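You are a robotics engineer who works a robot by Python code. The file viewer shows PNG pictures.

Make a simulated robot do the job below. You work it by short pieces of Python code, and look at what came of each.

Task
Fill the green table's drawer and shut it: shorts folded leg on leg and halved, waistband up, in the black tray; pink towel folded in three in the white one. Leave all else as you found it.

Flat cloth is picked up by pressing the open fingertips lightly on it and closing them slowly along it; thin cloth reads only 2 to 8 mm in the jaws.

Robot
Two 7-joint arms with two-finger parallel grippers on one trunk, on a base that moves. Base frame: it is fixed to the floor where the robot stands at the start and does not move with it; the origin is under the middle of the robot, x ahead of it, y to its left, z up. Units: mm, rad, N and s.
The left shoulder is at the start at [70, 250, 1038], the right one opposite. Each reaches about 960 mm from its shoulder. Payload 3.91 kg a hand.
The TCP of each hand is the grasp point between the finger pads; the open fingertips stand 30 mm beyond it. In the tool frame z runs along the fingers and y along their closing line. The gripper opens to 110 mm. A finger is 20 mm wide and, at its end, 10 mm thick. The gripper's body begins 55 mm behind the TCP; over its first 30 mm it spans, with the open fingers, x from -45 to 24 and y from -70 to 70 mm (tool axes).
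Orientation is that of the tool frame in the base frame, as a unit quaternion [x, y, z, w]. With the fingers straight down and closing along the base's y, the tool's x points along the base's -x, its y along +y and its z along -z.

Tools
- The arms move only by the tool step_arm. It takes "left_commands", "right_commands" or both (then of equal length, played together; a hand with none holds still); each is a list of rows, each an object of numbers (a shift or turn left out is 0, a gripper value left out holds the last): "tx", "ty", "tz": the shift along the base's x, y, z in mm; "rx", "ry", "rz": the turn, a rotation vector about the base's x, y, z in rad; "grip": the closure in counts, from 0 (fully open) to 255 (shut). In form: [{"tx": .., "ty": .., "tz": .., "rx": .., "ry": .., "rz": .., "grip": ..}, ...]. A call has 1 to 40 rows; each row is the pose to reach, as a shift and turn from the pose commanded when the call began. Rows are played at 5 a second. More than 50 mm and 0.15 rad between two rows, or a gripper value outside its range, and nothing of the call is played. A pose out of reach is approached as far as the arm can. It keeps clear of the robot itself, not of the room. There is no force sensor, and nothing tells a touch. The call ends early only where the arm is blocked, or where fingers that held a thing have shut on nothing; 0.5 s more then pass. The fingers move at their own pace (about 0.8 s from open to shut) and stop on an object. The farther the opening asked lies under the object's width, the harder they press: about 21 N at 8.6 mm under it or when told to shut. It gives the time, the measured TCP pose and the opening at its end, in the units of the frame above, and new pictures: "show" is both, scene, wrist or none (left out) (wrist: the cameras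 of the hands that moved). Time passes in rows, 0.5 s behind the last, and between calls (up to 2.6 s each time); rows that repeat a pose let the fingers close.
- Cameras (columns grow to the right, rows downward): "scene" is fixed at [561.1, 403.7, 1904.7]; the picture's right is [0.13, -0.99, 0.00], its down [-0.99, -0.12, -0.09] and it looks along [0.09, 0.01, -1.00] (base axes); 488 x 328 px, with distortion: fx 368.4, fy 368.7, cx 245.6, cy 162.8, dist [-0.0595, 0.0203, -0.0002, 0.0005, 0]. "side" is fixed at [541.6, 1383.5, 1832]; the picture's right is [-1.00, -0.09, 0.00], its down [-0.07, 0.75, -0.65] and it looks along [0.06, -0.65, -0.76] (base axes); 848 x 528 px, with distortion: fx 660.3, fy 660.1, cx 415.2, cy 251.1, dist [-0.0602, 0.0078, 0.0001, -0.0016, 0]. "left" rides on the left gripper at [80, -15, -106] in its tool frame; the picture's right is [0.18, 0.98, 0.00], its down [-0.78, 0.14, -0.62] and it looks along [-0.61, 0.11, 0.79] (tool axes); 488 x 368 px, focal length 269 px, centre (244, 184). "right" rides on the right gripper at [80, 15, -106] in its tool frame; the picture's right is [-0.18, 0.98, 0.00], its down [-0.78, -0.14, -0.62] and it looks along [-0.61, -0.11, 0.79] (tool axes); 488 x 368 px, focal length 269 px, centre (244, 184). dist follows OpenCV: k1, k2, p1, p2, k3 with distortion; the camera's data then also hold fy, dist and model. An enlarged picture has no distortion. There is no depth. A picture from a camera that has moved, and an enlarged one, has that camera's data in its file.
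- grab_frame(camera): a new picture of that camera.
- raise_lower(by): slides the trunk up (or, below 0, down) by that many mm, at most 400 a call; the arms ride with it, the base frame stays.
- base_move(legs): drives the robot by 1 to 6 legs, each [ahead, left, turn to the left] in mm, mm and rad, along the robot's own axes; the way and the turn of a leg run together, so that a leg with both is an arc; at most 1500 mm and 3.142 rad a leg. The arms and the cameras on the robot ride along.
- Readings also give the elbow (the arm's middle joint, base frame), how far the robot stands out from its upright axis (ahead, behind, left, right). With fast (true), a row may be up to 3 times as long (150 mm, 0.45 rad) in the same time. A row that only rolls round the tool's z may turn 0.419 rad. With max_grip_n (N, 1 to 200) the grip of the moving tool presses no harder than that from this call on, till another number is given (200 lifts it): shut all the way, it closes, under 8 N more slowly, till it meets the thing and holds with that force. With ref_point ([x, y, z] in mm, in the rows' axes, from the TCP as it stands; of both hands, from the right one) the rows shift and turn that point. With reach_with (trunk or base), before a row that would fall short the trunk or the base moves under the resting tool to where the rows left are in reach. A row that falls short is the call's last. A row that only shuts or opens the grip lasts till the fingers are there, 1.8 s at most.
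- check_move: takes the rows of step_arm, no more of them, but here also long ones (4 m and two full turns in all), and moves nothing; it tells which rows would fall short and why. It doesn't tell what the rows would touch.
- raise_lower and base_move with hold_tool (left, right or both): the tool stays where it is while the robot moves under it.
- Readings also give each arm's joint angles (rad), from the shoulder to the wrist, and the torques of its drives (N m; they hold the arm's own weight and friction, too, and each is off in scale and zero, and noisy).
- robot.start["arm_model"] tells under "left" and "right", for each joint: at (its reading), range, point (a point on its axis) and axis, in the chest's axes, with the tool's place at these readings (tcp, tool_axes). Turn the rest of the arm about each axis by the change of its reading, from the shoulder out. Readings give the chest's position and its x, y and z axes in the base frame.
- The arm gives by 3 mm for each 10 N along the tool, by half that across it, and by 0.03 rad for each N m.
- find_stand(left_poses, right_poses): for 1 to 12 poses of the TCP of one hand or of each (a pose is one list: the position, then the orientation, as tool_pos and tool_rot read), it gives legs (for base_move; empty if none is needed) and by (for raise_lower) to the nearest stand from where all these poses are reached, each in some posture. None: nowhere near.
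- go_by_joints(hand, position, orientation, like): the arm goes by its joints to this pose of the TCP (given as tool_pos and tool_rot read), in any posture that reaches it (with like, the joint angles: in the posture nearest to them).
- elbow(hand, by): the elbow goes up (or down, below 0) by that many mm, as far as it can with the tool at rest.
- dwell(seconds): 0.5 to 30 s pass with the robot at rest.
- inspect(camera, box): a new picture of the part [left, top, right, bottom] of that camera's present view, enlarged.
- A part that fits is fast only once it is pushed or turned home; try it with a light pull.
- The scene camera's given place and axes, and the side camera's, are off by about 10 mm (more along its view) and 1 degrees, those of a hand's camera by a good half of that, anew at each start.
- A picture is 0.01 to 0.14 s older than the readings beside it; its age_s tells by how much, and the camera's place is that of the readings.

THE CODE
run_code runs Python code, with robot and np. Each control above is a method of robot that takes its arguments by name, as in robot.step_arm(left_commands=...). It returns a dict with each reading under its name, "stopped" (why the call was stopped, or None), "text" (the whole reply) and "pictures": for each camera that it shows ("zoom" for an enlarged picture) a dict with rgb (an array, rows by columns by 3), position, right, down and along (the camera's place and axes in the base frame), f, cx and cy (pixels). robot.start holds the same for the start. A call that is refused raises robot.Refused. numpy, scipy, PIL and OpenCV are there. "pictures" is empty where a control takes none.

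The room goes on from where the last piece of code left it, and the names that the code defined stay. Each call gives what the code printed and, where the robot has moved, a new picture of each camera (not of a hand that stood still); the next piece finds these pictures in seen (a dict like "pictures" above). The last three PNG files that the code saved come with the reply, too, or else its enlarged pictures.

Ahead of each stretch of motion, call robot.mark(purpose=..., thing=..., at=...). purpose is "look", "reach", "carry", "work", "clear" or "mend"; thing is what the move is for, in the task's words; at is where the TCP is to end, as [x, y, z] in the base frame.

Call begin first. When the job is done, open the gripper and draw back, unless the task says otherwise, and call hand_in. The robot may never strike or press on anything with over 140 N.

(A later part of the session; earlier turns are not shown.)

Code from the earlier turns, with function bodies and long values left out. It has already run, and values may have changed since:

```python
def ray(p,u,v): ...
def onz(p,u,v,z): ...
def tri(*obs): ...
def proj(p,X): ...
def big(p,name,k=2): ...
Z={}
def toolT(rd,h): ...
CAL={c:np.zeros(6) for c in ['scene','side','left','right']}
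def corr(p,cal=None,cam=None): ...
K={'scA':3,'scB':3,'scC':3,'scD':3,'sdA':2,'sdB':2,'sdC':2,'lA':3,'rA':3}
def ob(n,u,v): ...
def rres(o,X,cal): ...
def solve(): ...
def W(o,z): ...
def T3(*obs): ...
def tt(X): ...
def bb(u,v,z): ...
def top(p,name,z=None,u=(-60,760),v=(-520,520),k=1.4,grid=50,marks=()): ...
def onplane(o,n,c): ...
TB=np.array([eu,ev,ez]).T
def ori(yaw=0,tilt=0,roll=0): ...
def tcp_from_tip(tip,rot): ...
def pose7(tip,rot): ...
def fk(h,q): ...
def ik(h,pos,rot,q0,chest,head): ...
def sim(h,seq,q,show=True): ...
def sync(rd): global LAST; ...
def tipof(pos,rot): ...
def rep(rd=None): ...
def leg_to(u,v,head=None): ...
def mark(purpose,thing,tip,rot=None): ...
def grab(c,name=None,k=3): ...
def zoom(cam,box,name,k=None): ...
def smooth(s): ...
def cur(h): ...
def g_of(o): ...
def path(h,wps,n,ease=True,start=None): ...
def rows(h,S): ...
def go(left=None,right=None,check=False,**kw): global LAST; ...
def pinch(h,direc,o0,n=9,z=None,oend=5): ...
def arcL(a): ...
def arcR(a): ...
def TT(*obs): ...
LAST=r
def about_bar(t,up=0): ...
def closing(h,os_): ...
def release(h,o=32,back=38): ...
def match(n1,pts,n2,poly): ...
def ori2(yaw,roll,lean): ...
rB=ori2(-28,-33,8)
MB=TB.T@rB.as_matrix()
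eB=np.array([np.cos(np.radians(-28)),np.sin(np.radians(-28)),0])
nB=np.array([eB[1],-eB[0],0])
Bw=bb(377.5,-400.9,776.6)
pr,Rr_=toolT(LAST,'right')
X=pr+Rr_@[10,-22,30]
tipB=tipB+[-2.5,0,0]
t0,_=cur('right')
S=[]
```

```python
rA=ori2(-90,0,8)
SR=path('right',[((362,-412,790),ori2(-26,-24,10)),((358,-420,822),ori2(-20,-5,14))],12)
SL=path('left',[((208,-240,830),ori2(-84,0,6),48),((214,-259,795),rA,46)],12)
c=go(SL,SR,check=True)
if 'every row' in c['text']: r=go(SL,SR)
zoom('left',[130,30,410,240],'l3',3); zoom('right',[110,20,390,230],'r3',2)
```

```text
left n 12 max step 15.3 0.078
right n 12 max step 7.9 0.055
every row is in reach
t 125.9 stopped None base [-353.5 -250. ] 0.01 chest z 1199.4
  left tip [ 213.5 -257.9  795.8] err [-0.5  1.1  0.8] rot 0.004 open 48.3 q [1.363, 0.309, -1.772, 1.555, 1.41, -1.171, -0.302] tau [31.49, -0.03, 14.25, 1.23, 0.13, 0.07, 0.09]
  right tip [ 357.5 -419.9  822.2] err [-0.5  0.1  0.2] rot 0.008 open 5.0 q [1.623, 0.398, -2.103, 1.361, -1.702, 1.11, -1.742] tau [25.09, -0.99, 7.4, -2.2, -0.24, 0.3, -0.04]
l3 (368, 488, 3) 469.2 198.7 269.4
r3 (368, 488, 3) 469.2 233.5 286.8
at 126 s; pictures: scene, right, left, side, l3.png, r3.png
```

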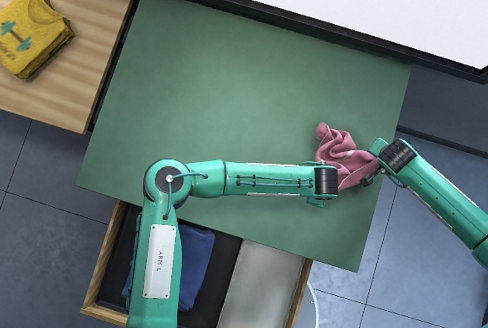

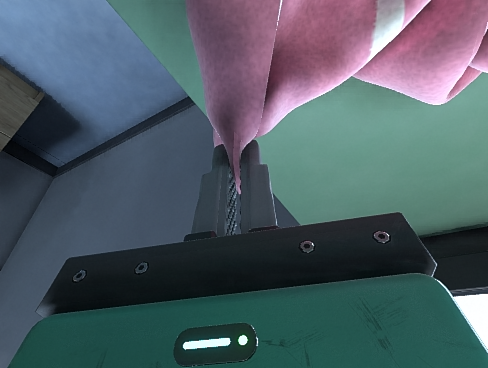

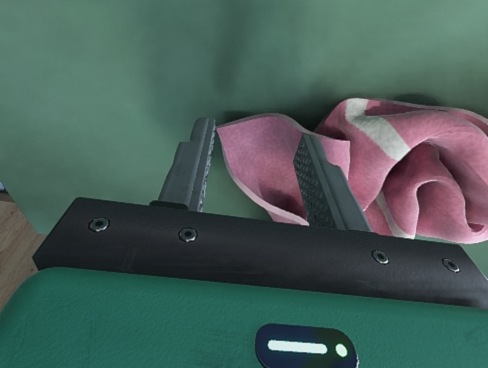

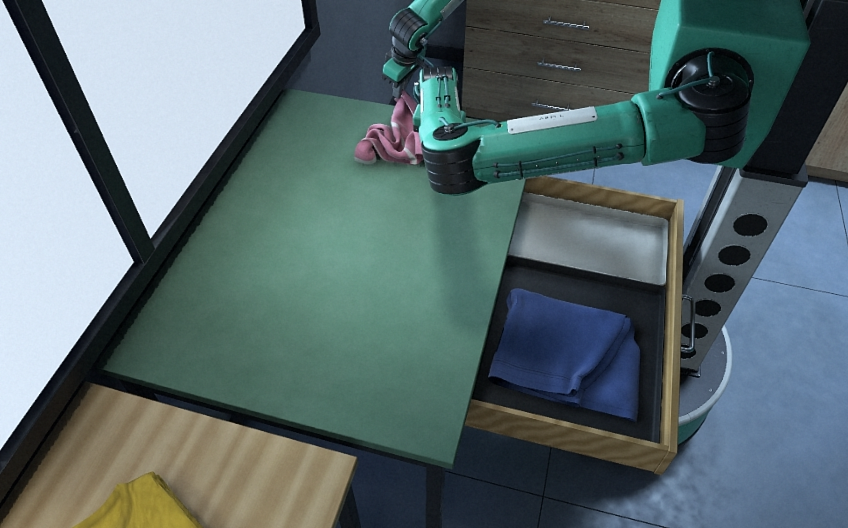

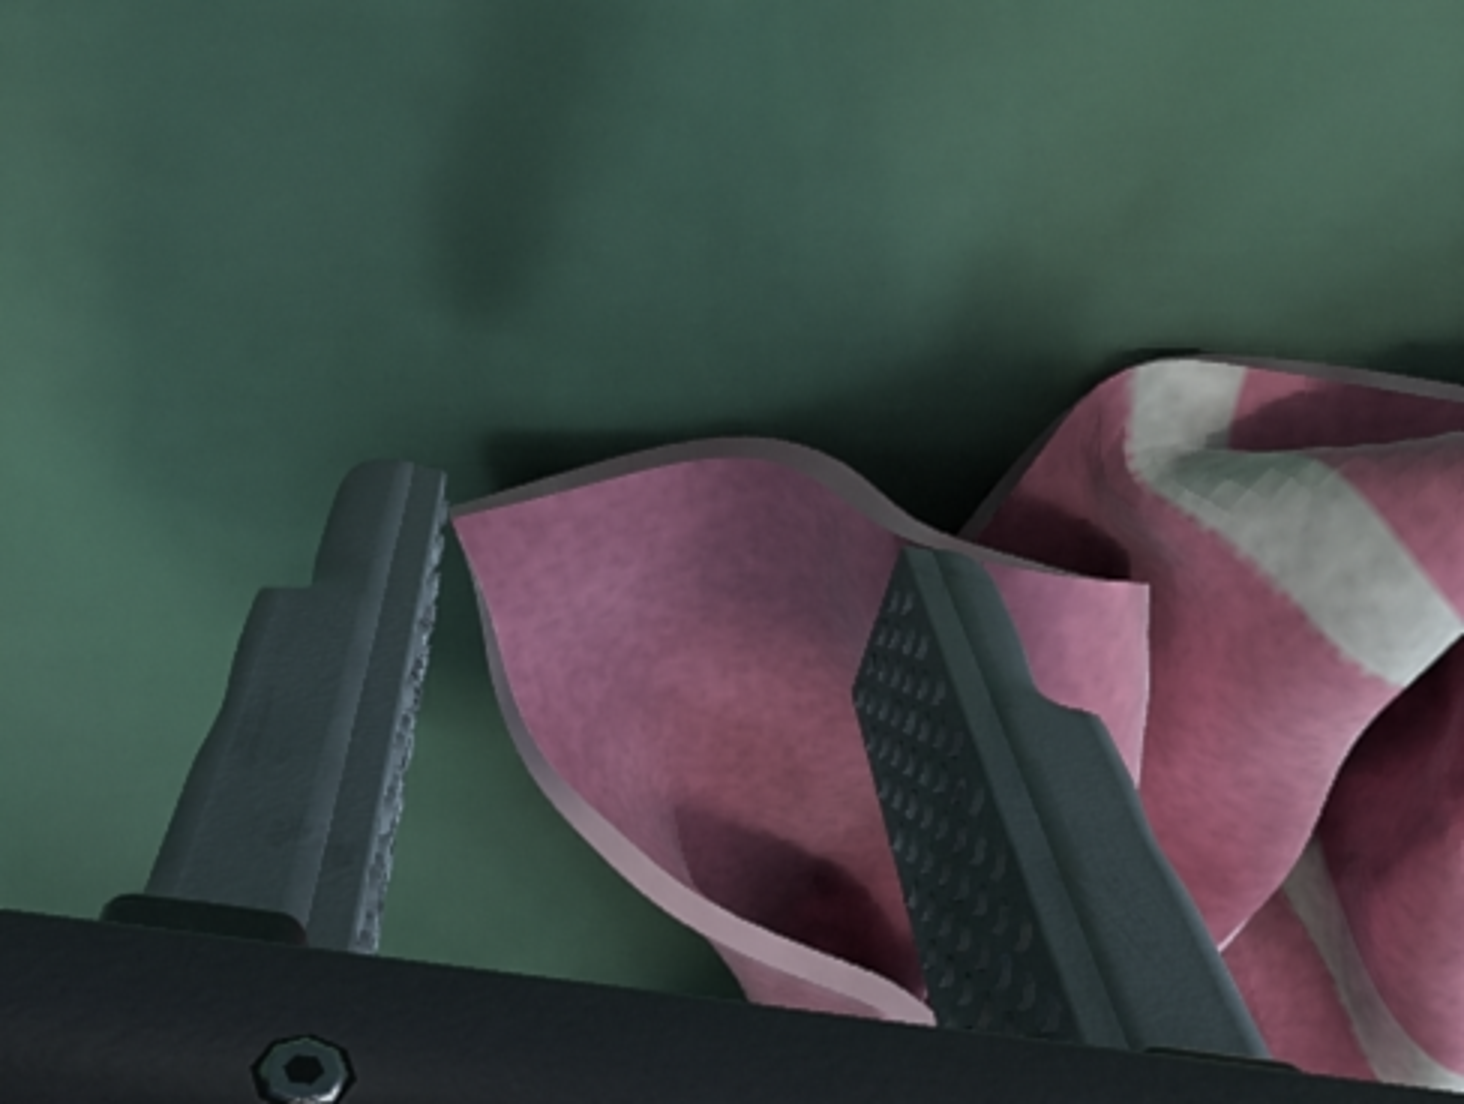

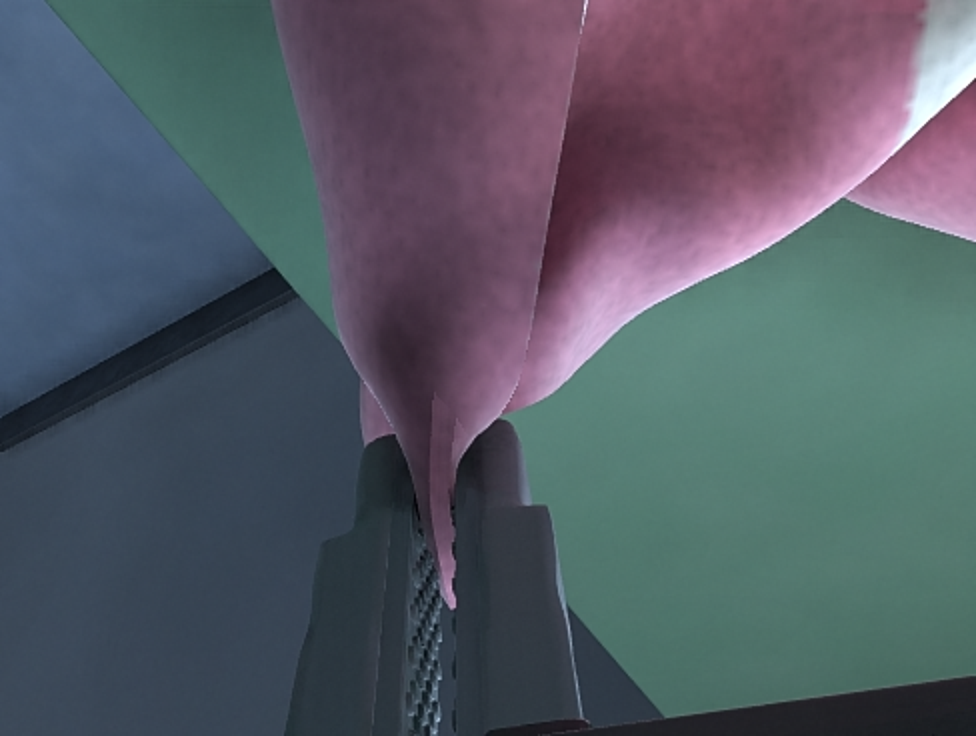

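```python
zoom('scene',[300,125,410,205],'scT2',3); zoom('side',[350,70,450,170],'sdT2',2); zoom('right',[190,100,290,200],'r4',2)
```

```text
scT2 (327, 488, 3) 1491.9 -203.2 154.6
sdT2 (527, 848, 3) 3447.7 503.2 950.6
r4 (368, 488, 3) 990.7 258.7 309.1
at 126 s; pictures: scT2.png, sdT2.png, r4.png
```

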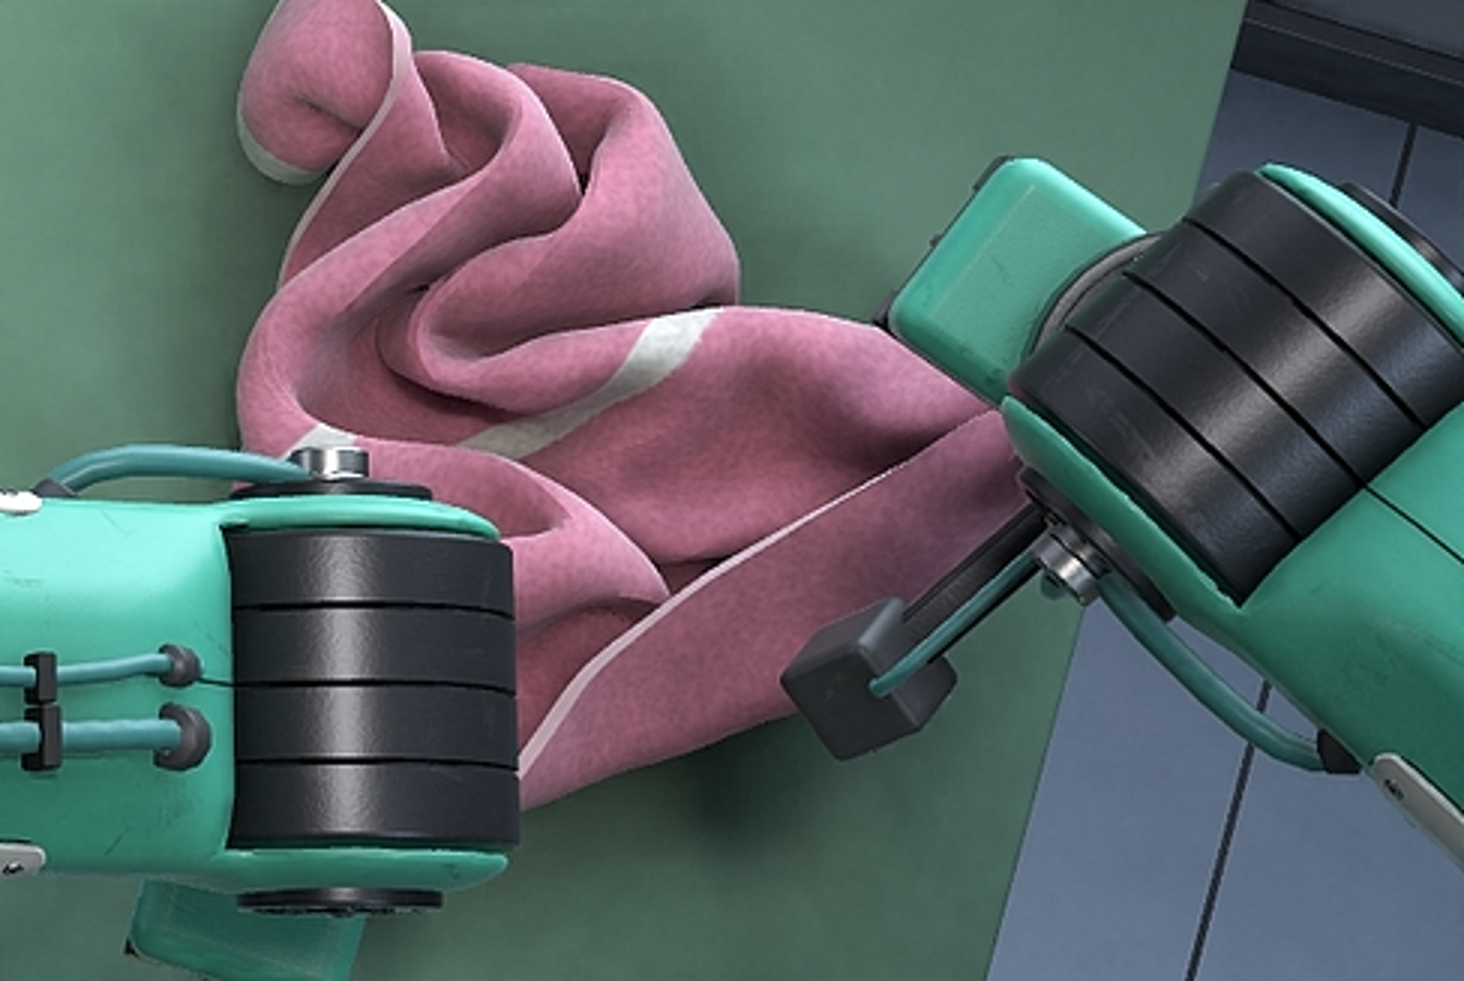

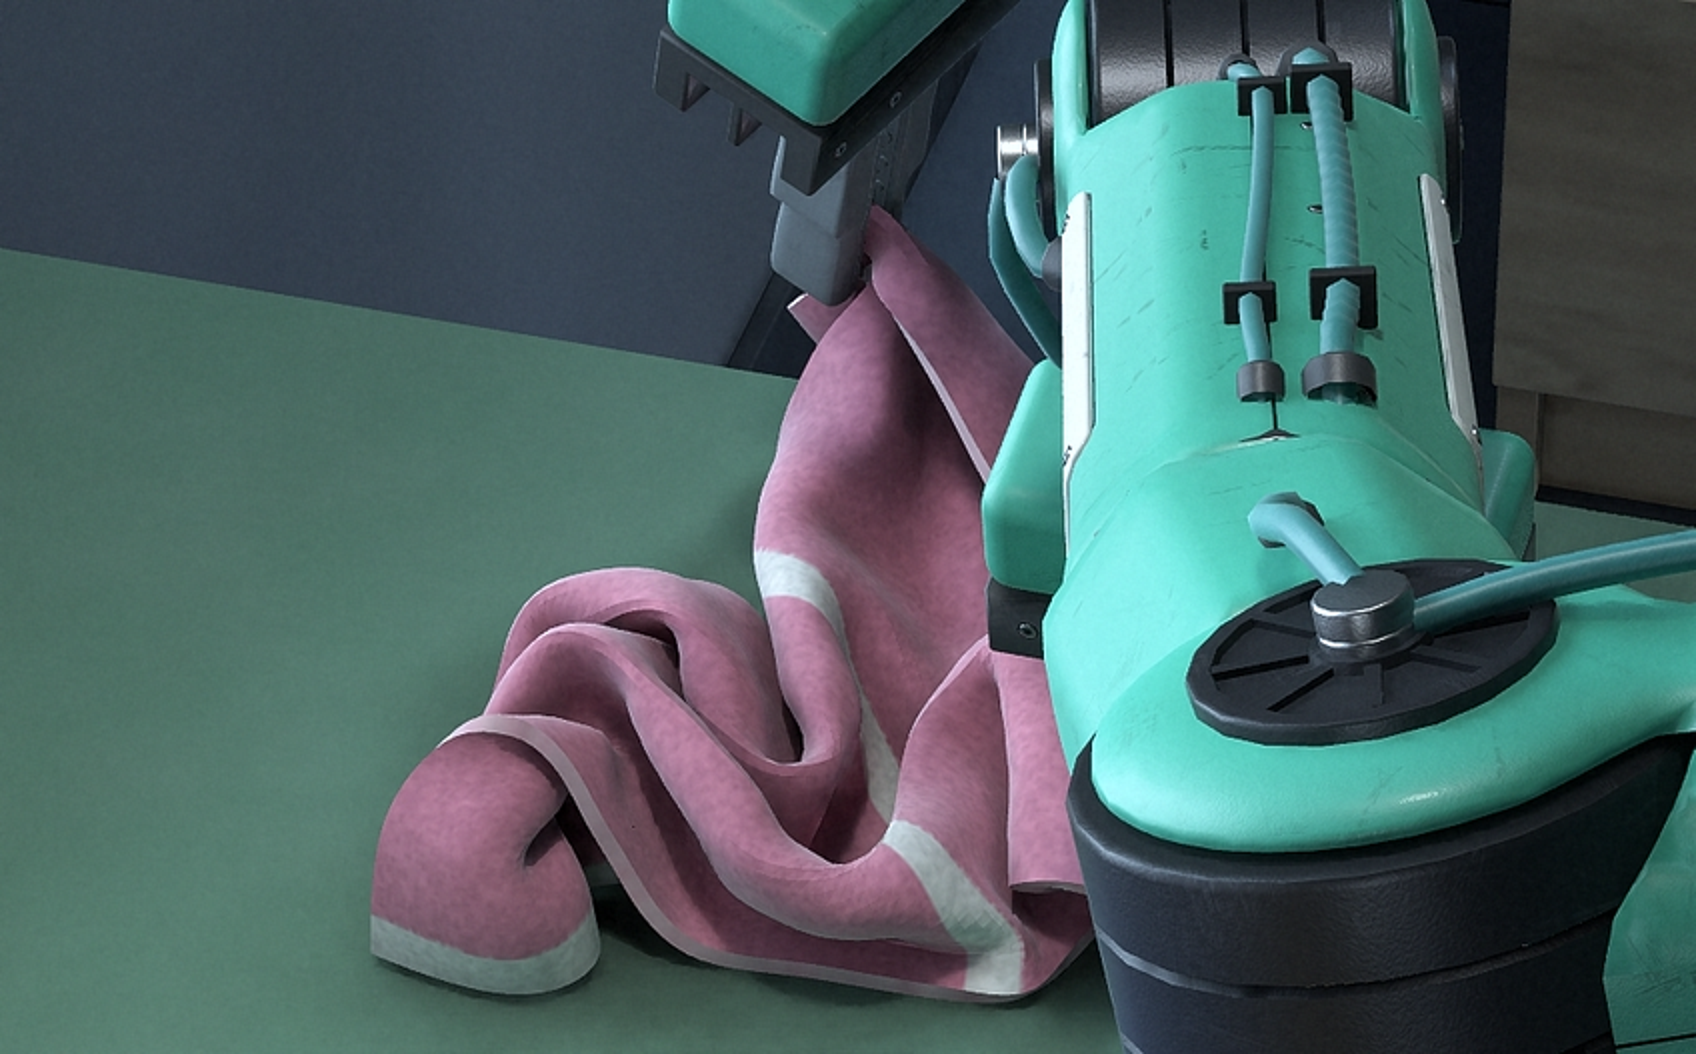

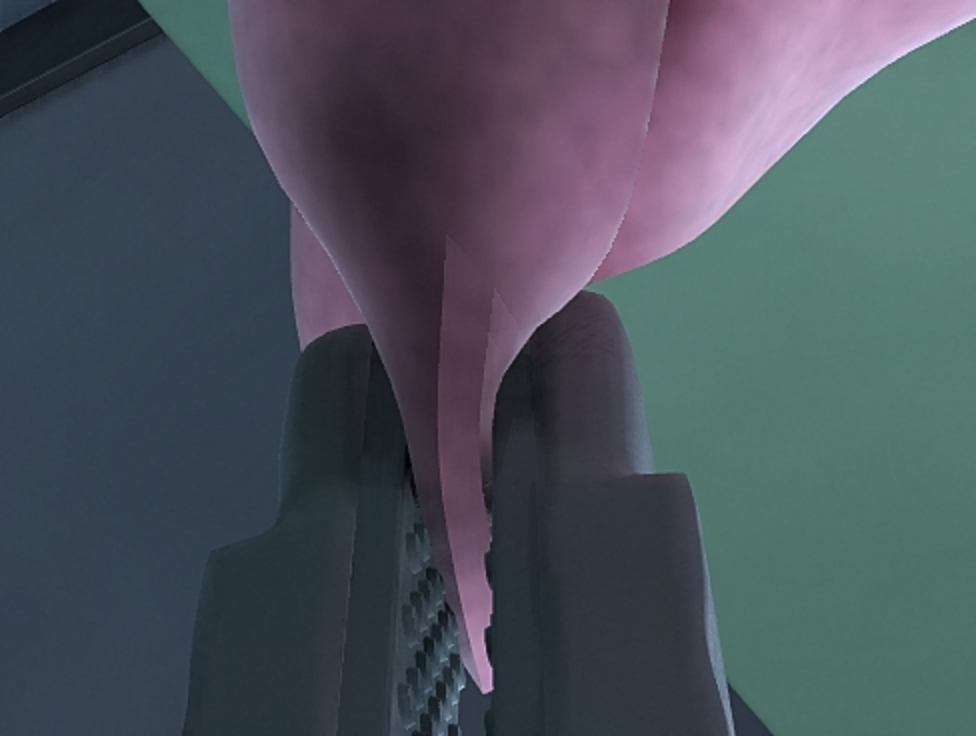

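```python
print('stripe',TT(ob('scT',310,645),ob('sdT',1065,955)),TT(ob('scT',316,590),ob('sdT',995,945)))
for px,z in [((1135,368),759),((1247,368),759)]: print([tt(W(ob('l3',*px),zz)) for zz in (759,765)])
for px in [(453,518),(740,457),(530,775),(485,435),(1148,585)]: print(px,[tt(W(ob('l3',*px),zz)) for zz in (760,765,775,790)])
```

```text
stripe (array([ 262.5, -242. ,  759.9]), [0.7, 0.7]) (array([ 275.6, -239.4,  761.5]), [0.1, 0.1])
[array([ 270.2, -240.2,  759. ]), array([ 267.4, -237.4,  765. ])]
[array([ 283.6, -237.7,  759. ]), array([ 280.2, -235. ,  765. ])]
(453, 518) [array([ 189.9, -277.4,  760. ]), array([ 190. , -273.9,  765. ]), array([ 190.3, -266.9,  775. ]), array([ 190.7, -256.5,  790. ])]
(740, 457) [array([ 225.5, -260.9,  760. ]), array([ 224.6, -257.9,  765. ]), array([ 222.6, -252. ,  775. ]), array([ 219.7, -243.1,  790. ])]
(530, 775) [array([ 206.9, -323.5,  760. ]), array([ 206.5, -318.5,  765. ]), array([ 205.7, -308.7,  775. ]), array([ 204.5, -293.9,  790. ])]
(485, 435) [array([ 192.7, -264. ,  760. ]), array([ 192.7, -260.9,  765. ]), array([ 192.8, -254.8,  775. ]), array([ 193. , -245.6,  790. ])]
(1148, 585) [array([ 285.9, -269.9,  760. ]), array([ 283. , -266.6,  765. ]), array([ 277.3, -260.1,  775. ]), array([ 268.7, -250.4,  790. ])]
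at 126 s; pictures: none, as the robot has not moved
```

```python
rA=ori2(-77,0,8)
S=path('left',[((206,-273,785),ori2(-80,0,8),48),((206,-276,761.5),rA,48)],6)
r=go(S,None)
zoom('left',[130,30,410,240],'l3',2)
```

```text
t 127.5 stopped None base [-353.5 -250. ] 0.01 chest z 1199.6
  left tip [ 205.9 -274.6  765.5] err [-0.1  1.4  4. ] rot 0.004 open 48.3 q [1.307, 0.264, -1.782, 1.531, 1.314, -1.148, -0.024] tau [27.62, -1.36, 10.49, 1.12, 0.19, 0.01, 0.09]
  right tip [ 356.8 -419.9  823. ] err [-1.2  0.1  1. ] rot 0.008 open 5.0 q [1.621, 0.398, -2.105, 1.361, -1.702, 1.11, -1.744] tau [25.0, -0.99, 7.57, -2.41, -0.12, 0.14, -0.13]
l3 (368, 488, 3) 469.2 198.7 269.4
at 128 s; pictures: scene, left, side, l3.png
```

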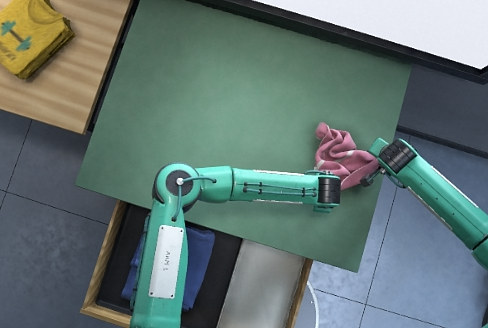

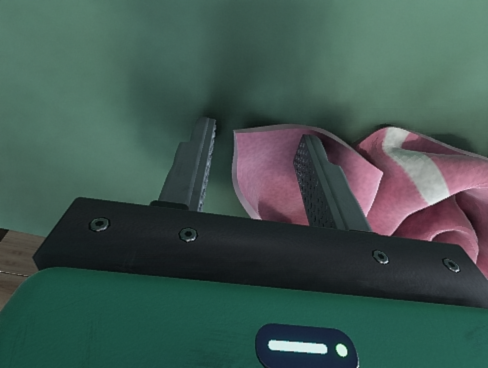

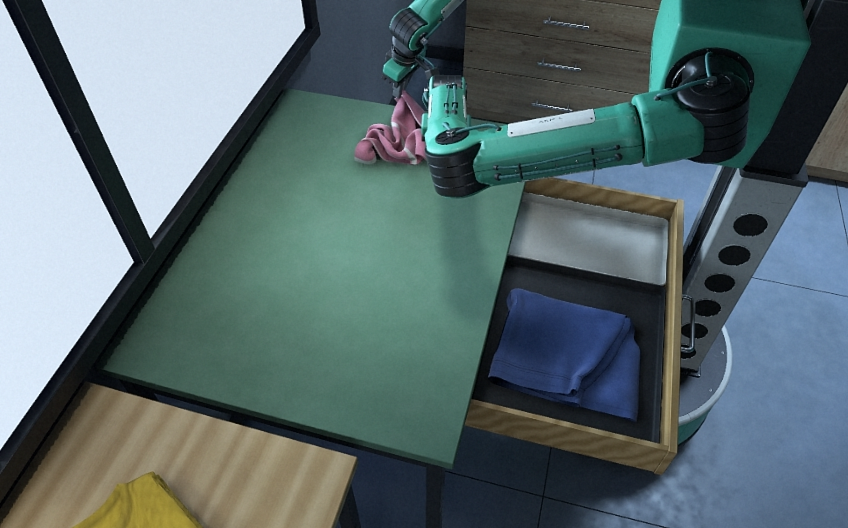

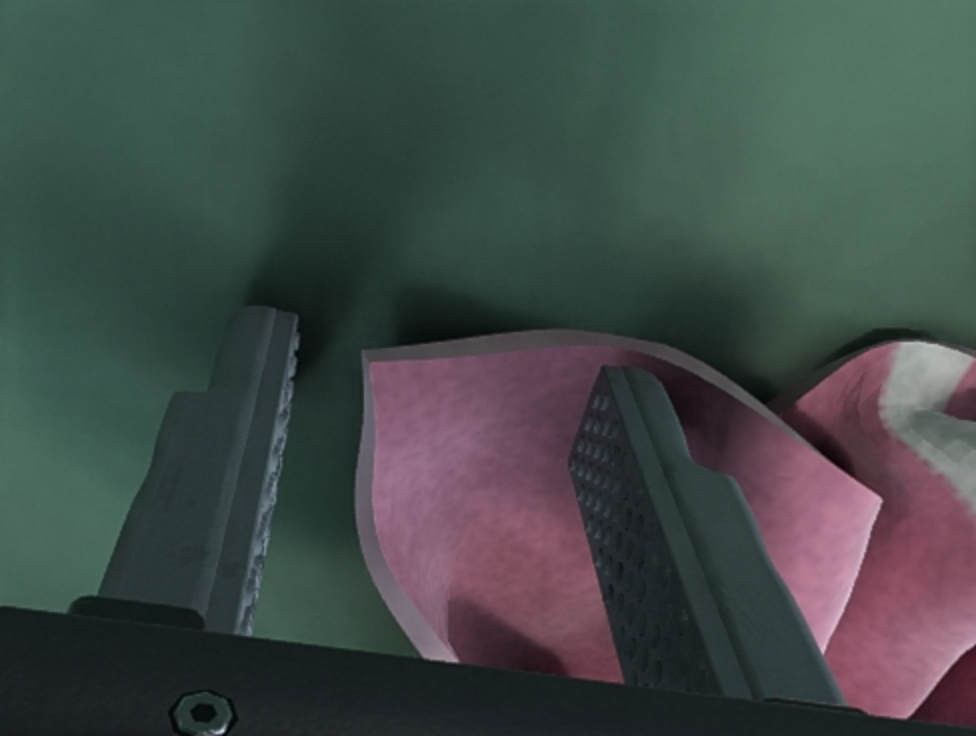

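```python
d=(np.cos(np.radians(13)),np.sin(np.radians(13)))
r=go(pinch('left',d,48,n=7,z=762.5),None)
zoom('left',[150,70,350,220],'l3',2)
```

```text
t 130.0 stopped None base [-353.5 -250. ] 0.01 chest z 1198.3
  left tip [ 226.7 -269.9  765.8] err [-0.2  1.2  3.3] rot 0.005 open 8.6 q [1.319, 0.258, -1.784, 1.473, 1.349, -1.136, -0.082] tau [27.84, 0.36, 9.33, 1.13, 0.1, -0.02, 0.07]
  right tip [ 357.1 -419.8  822.5] err [-0.9  0.2  0.5] rot 0.008 open 5.0 q [1.623, 0.398, -2.103, 1.361, -1.7, 1.112, -1.744] tau [25.76, -0.33, 7.69, -2.12, -0.19, 0.26, -0.09]
l3 (368, 488, 3) 656.9 229.4 279.2
at 130 s; pictures: scene, left, side, l3.png
```

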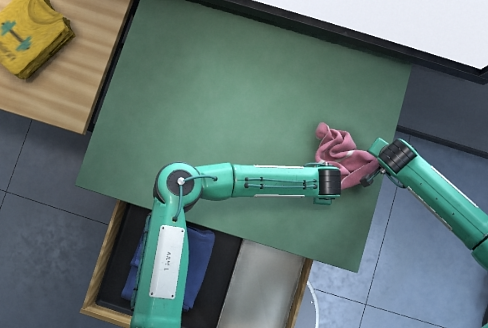

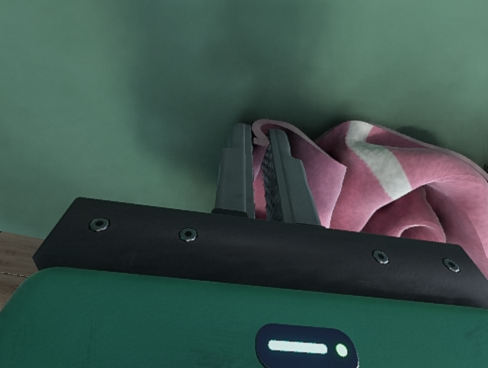

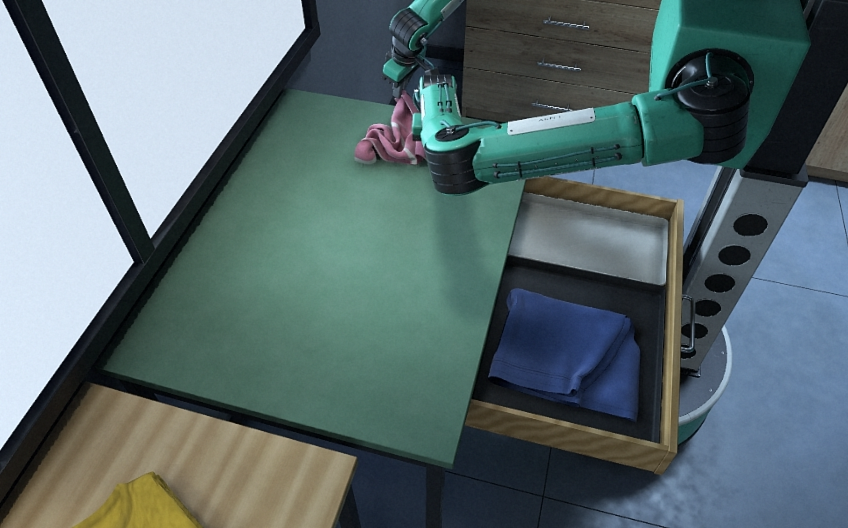

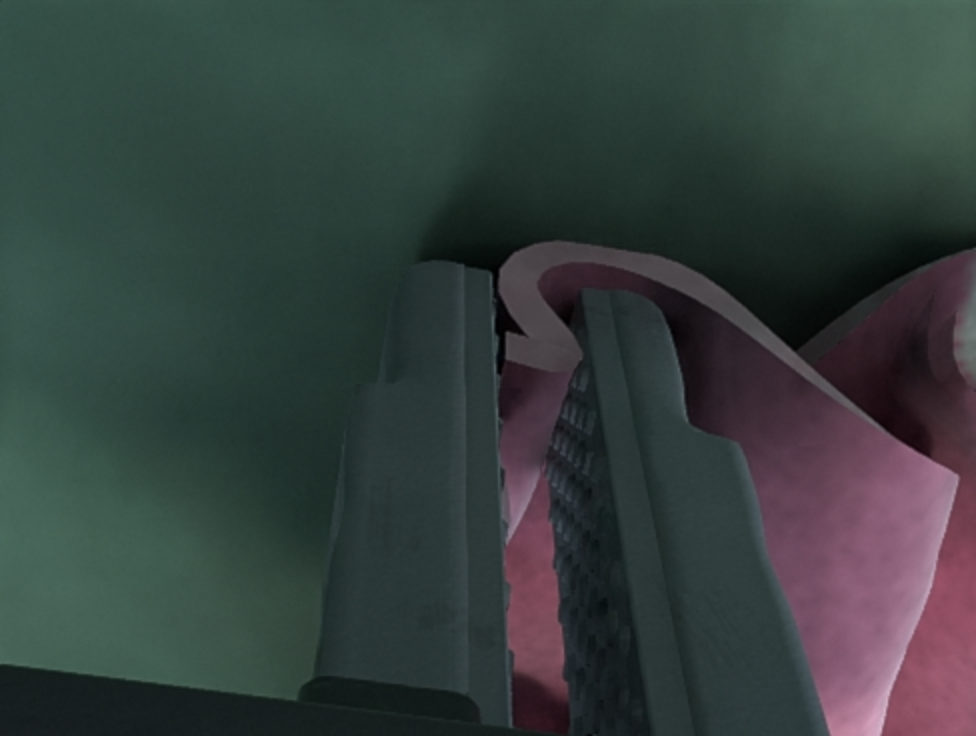

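```python
SL=path('left',[((205,-275,850),ori2(-62,0,8)),((110,-325,1020),ori2(-28,0,8)),((8,-360,1235),ori2(0,0,8))],26)
SR=path('right',[((358,-420,870),ori2(-26,-2,14)),((320,-400,1020),ori2(-18,0,16)),((236,-360,1230),ori2(0,0,16))],26)
print([int(np.linalg.norm(a[0]-b[0])) for a,b in zip(SL,SR)])
c=go(SL,SR,check=True)
np.set_printoptions(precision=2,suppress=True)
cb=(-353,-250,1198)
for h,u,le in (('left',-8,8),('right',225,14)):
    sim(h,[(SL[-1][0] if h=='left' else SR[-1][0],ori2(0,0,le),cb),((u,-360,1190),ori2(0,0,le),cb),((u,-220,1060),ori2(0,-10,le),cb),((u,-70,900),ori2(0,-10,le),cb),((u,-170,785),ori2(0,35,le),cb)],np.array(LAST[h+'_joint angles']))
np.set_printoptions(precision=1,suppress=True)
```

```text
[207, 208, 209, 211, 213, 213, 213, 212, 211, 210, 209, 210, 212, 214, 215, 217, 218, 220, 221, 223, 224, 225, 226, 226, 227, 228]
left n 26 max step 26.2 0.075
right n 26 max step 20.9 0.035
every row is in reach
l [   8. -360. 1235.] [ 2.3   0.08 -1.54  1.79  2.17 -1.51  1.71] 0.0 [  10.    9. 1468.]
l [  -8 -360 1190] [ 2.28  0.06 -1.58  1.89  2.12 -1.43  1.79] 0.0 [  18.    3. 1459.]
l [  -8 -220 1060] [ 2.08  0.49 -1.76  2.4   1.73 -1.16  1.9 ] 0.0 [  32.  168. 1372.]
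l [ -8 -70 900] [ 1.87  0.9  -2.25  2.49  1.22 -0.99  1.64] 15.9 [ -35.  303. 1266.]
l [  -8 -170  785] [ 1.57 -0.06 -2.27  2.    1.44 -1.54  2.05] 0.0 [ 112.  -40. 1186.]
r [ 236. -360. 1230.] [ 2.16  0.52 -1.72  1.67 -1.27  1.57 -2.02] 0.0 [  11. -685. 1394.]
r [ 225 -360 1190] [ 2.12  0.55 -1.75  1.76 -1.31  1.51 -1.96] 0.0 [  14. -694. 1380.]
r [ 225 -220 1060] [ 1.97  0.13 -1.86  1.61 -1.45  1.46 -1.74] 0.0 [  83. -534. 1348.]
r [225 -70 900] [ 1.68 -0.28 -1.98  1.19 -1.56  1.35 -1.69] 0.0 [  91. -372. 1235.]
r [ 225 -170  785] [ 1.3   0.36 -1.85  1.63 -2.07  0.59 -1.57] 0.0 [  79. -626. 1092.]
at 130 s; pictures: scene, side
```

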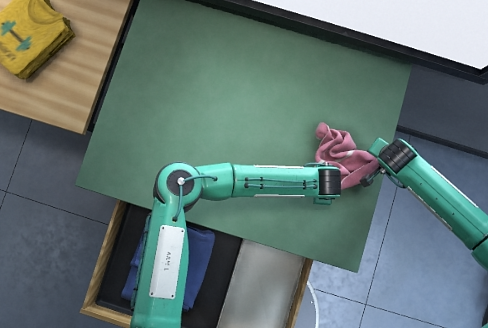

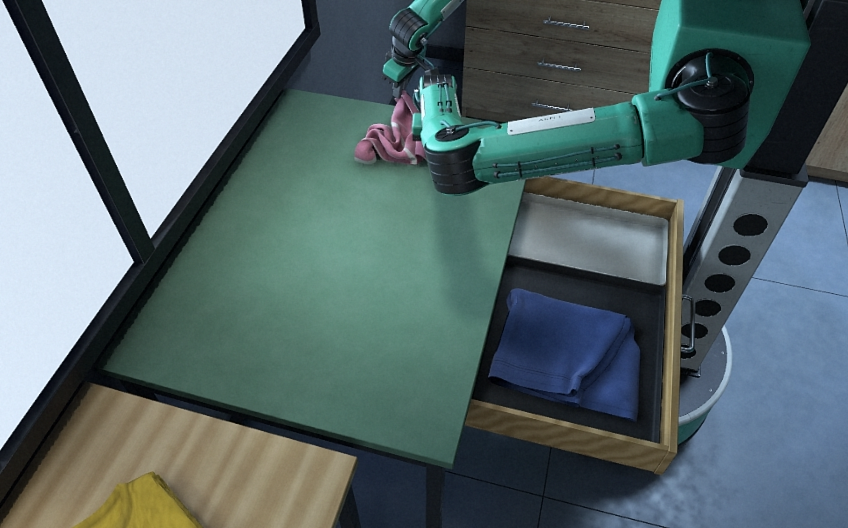

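```python
mark('work','pink towel, lift it to hang out',(346,-370,1230))
SL=path('left',[((212,-275,850),ori2(-64,0,8)),((165,-325,1020),ori2(-32,0,8)),((122,-370,1235),ori2(0,0,8))],24)
SR=path('right',[((360,-420,870),ori2(-28,-2,14)),((358,-405,1020),ori2(-20,0,16)),((348,-374,1230),ori2(0,0,16))],24)
print([int(np.linalg.norm(a[0]-b[0])) for a,b in zip(SL,SR)])
c=go(SL,SR,check=True)
if 'every row' in c['text']: r=go(SL,SR)
zoom('side',[300,0,560,220],'sdT2',2)
```

```text
[207, 208, 209, 210, 211, 211, 211, 210, 208, 207, 207, 207, 208, 210, 211, 213, 214, 216, 218, 220, 222, 223, 224, 226]
left n 24 max step 26.2 0.079
right n 24 max step 21.3 0.041
every row is in reach
t 136.0 stopped None base [-353.5 -250. ] 0.01 chest z 1198.4
  left tip [ 121.3 -368.1 1235.2] err [-0.7  1.9  0.2] rot 0.002 open 2.9 q [2.016, 0.016, -1.382, 1.524, 1.869, -1.77, 1.555] tau [28.14, 4.4, 14.01, -5.57, 0.13, -0.18, 0.13]
  right tip [ 347.8 -373.8 1230.1] err [-0.2  0.2  0.1] rot 0.003 open 4.8 q [2.105, 0.443, -1.773, 1.347, -1.332, 1.532, -2.255] tau [22.88, -1.97, 7.82, -3.74, -0.18, 0.05, -0.07]
sdT2 (527, 848, 3) 1558.1 387.8 600.2
at 136 s; pictures: scene, right, left, side, sdT2.png
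```

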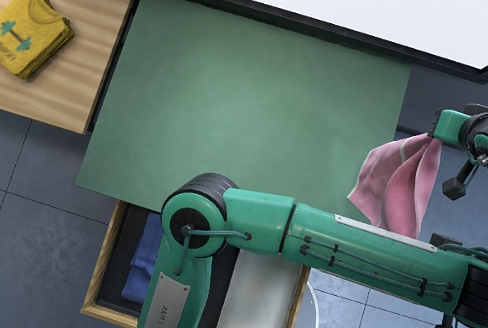

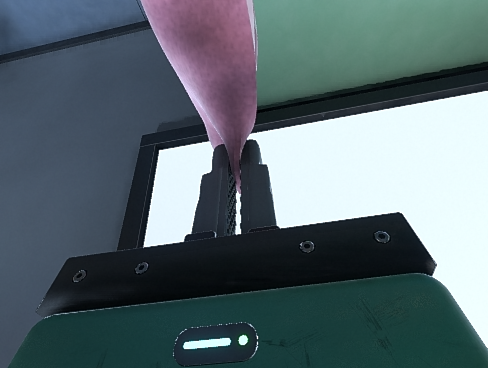

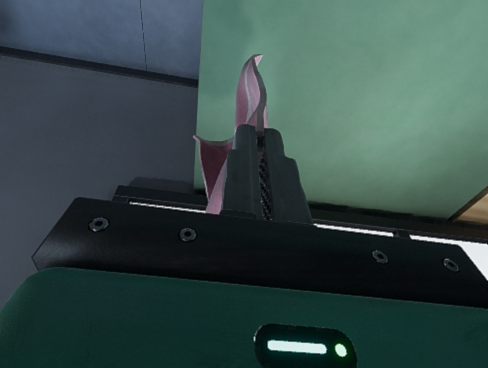

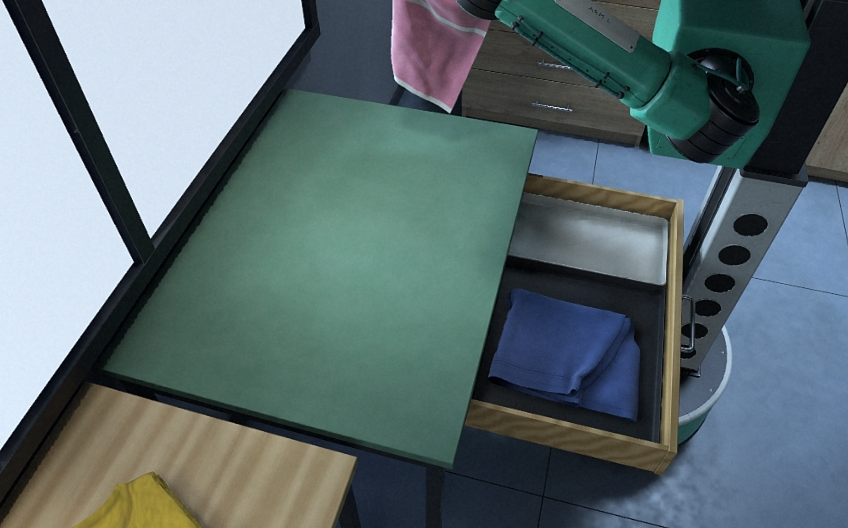

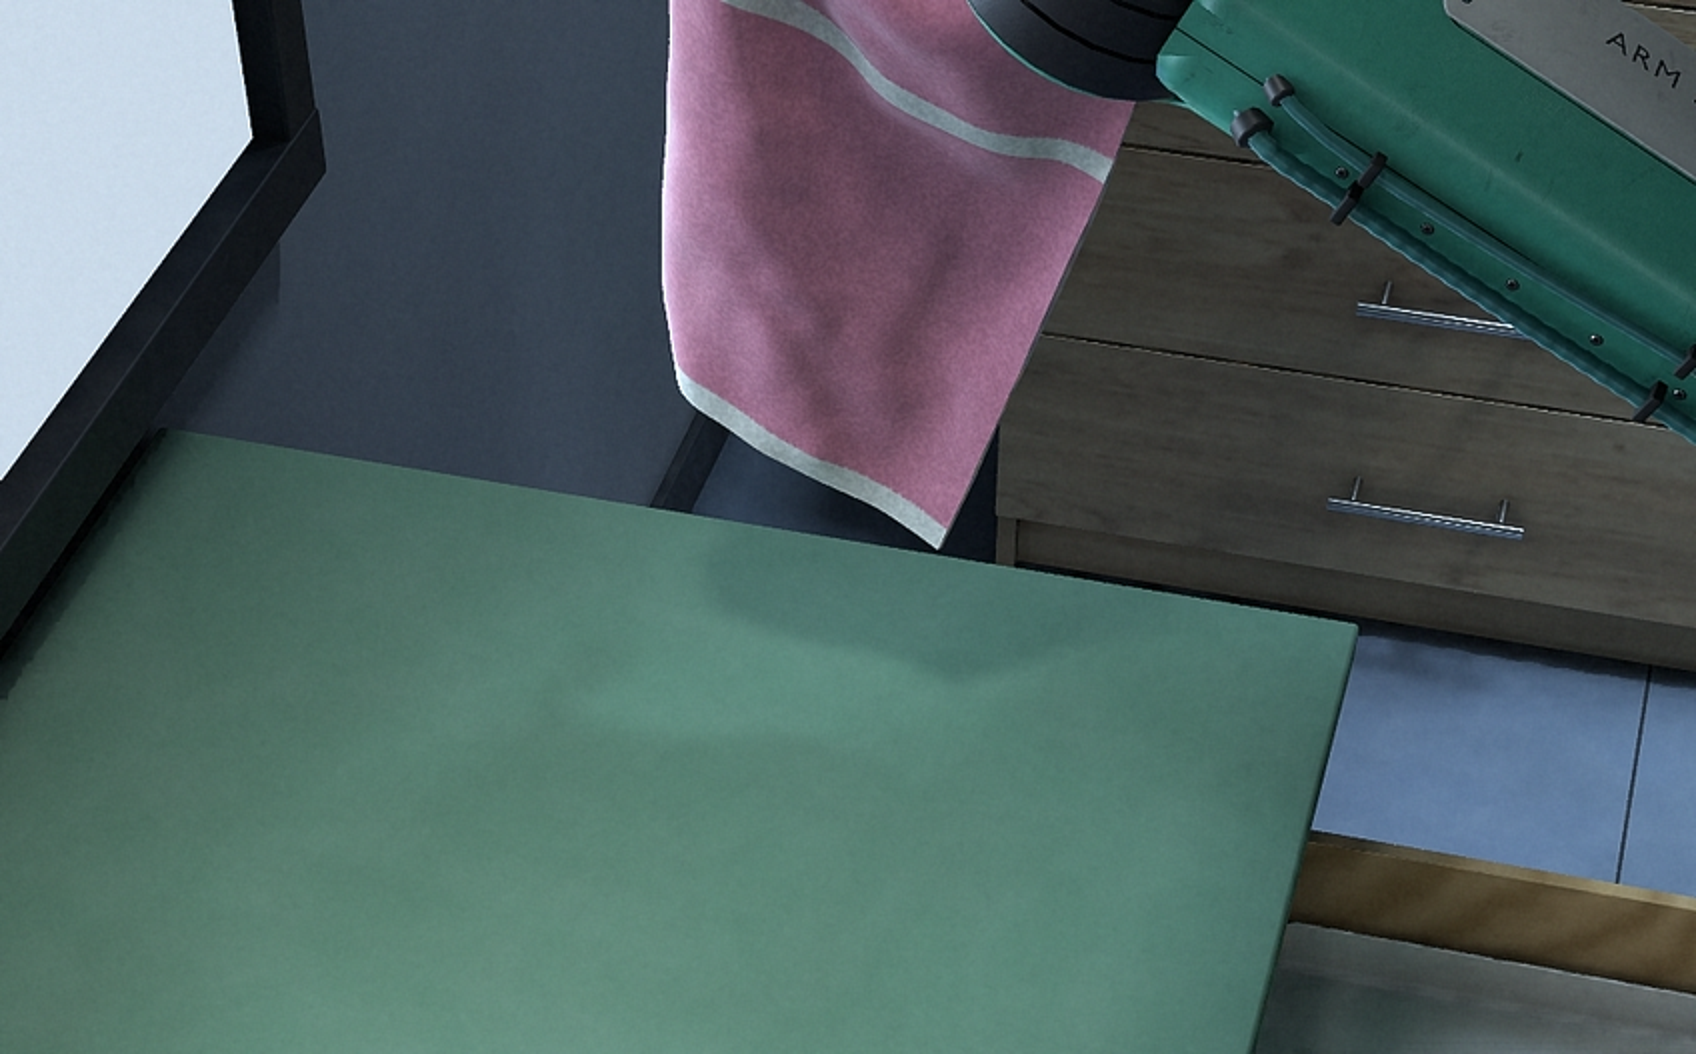

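```python
print(cur('left'),cur('right'))
print({k:v for k,v in LAST.items() if k not in ('pictures','text')})
grab('side','sA',k=1); grab('scene','cA',k=2)
```

```text
(array([ 122., -370., 1235.]), Rotation.from_matrix(array([[-1. ,  0.2,  0.1],
                            [ 0.2,  1. , -0. ],
                            [-0.1,  0. , -1. ]]))) (array([ 348., -374., 1230.]), Rotation.from_matrix(array([[-0.9,  0.2,  0.3],
                            [ 0.2,  1. , -0. ],
                            [-0.3, -0. , -1. ]])))
{'stopped': None, 'clock': 136.0, 'left_tool_pos': [518.3, 91.1, 1264.9], 'left_tool_rot': [0.084, 0.994, -0.005, 0.07], 'left_opening': 2.9, 'left_joint angles': [2.016, 0.016, -1.382, 1.524, 1.869, -1.77, 1.555], 'left_joint torques': [28.14, 4.4, 14.01, -5.57, 0.13, -0.18, 0.13], 'left_elbow': [533.8, 456.0, 1375.0], 'right_tool_pos': [736.6, 48.3, 1258.9], 'right_tool_rot': [0.084, 0.987, -0.011, 0.14], 'right_opening': 4.8, 'right_joint angles': [2.105, 0.443, -1.773, 1.347, -1.332, 1.532, -2.255], 'right_joint torques': [22.88, -1.97, 7.82, -3.74, -0.18, 0.05, -0.07], 'right_elbow': [393.9, -170.9, 1383.8], "left joints allow a turn about the tool's z of": [4.538, -1.92], "right joints allow a turn about the tool's z of": [5.411, -0.698], 'trunk travel left (down, up)': [-634.0, 306.0], 'robot x, y, heading': [74.0, 286.2, -0.158], 'stands out': [720.0, 290.0, 310.0, 480.0], 'chest position': [77.4, 287.3, 1198.4], 'chest axes': [[0.9876, -0.1568, -0.0044], [0.1568, 0.9876, 0.0008], [0.0042, -0.0015, 1.0]]}
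at 138 s; pictures: sA.png, cA.png
```

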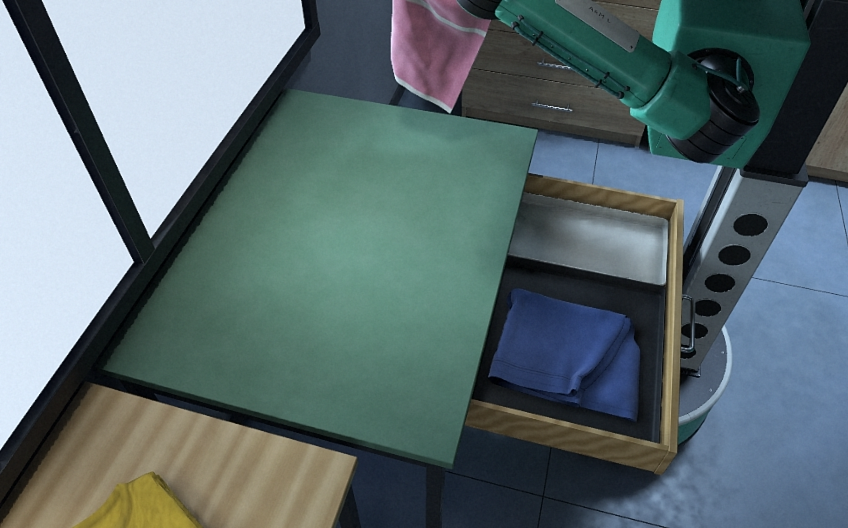

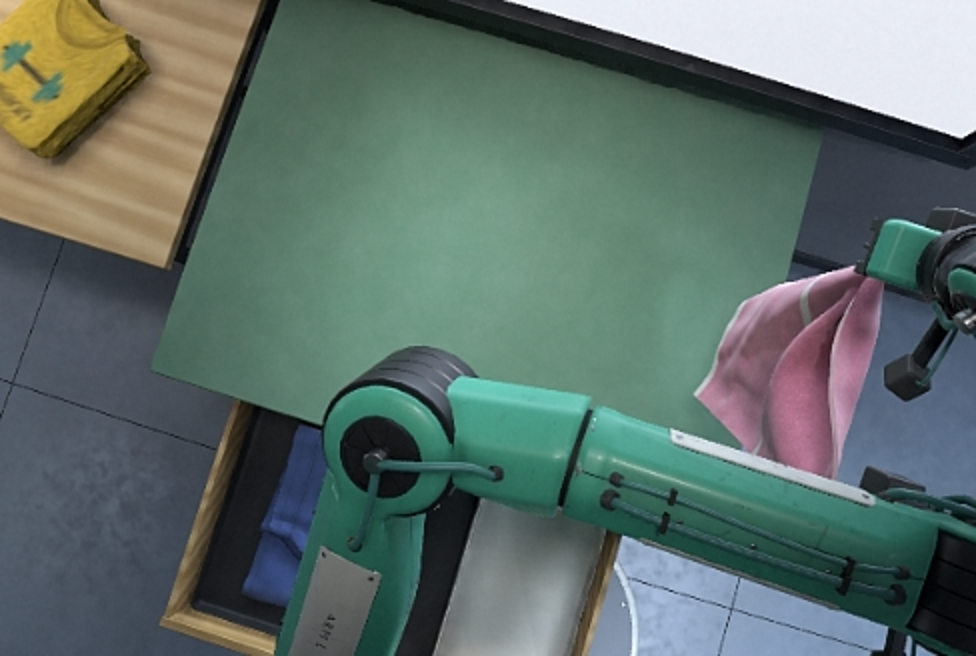

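```python
zoom('scene',[320,100,488,260],'cB',k=2)
zoom('side',[350,0,530,130],'sB',k=1)
grab('right','rA',k=2)
print(Z['cB']['rgb'].shape,Z['sB']['rgb'].shape)
print([k for k in Z.keys()])
```

```text
cB (327, 488, 3) 735.9 -25.2 128.2
sB (527, 848, 3) 2622.4 323.3 1008.7
(327, 488, 3) (527, 848, 3)
['sdA', 'scA', 'scB', 'sdB', 'sdC', 'scC', 'scD', 'lA', 'rA', 'sdE', 'scF', 'sdF', 'sdG', 'r1', 'sd1', 'sc1', 'l2', 'r2', 'sd2', 'l3', 'r3', 'sd3', 'sd4', 'r4', 'sc4', 'l5', 'r5', 'sd5', 'sc5', 'sc6', 'sd6', 'r6', 'sd7', 'sc7', 'sd8', 'sc8', 'sd9', 'scT', 'sdT', 'sdT2', 'scT2', 'sA', 'cA', 'cB', 'sB']
at 138 s; pictures: cB.png, sB.png, rA.png
```

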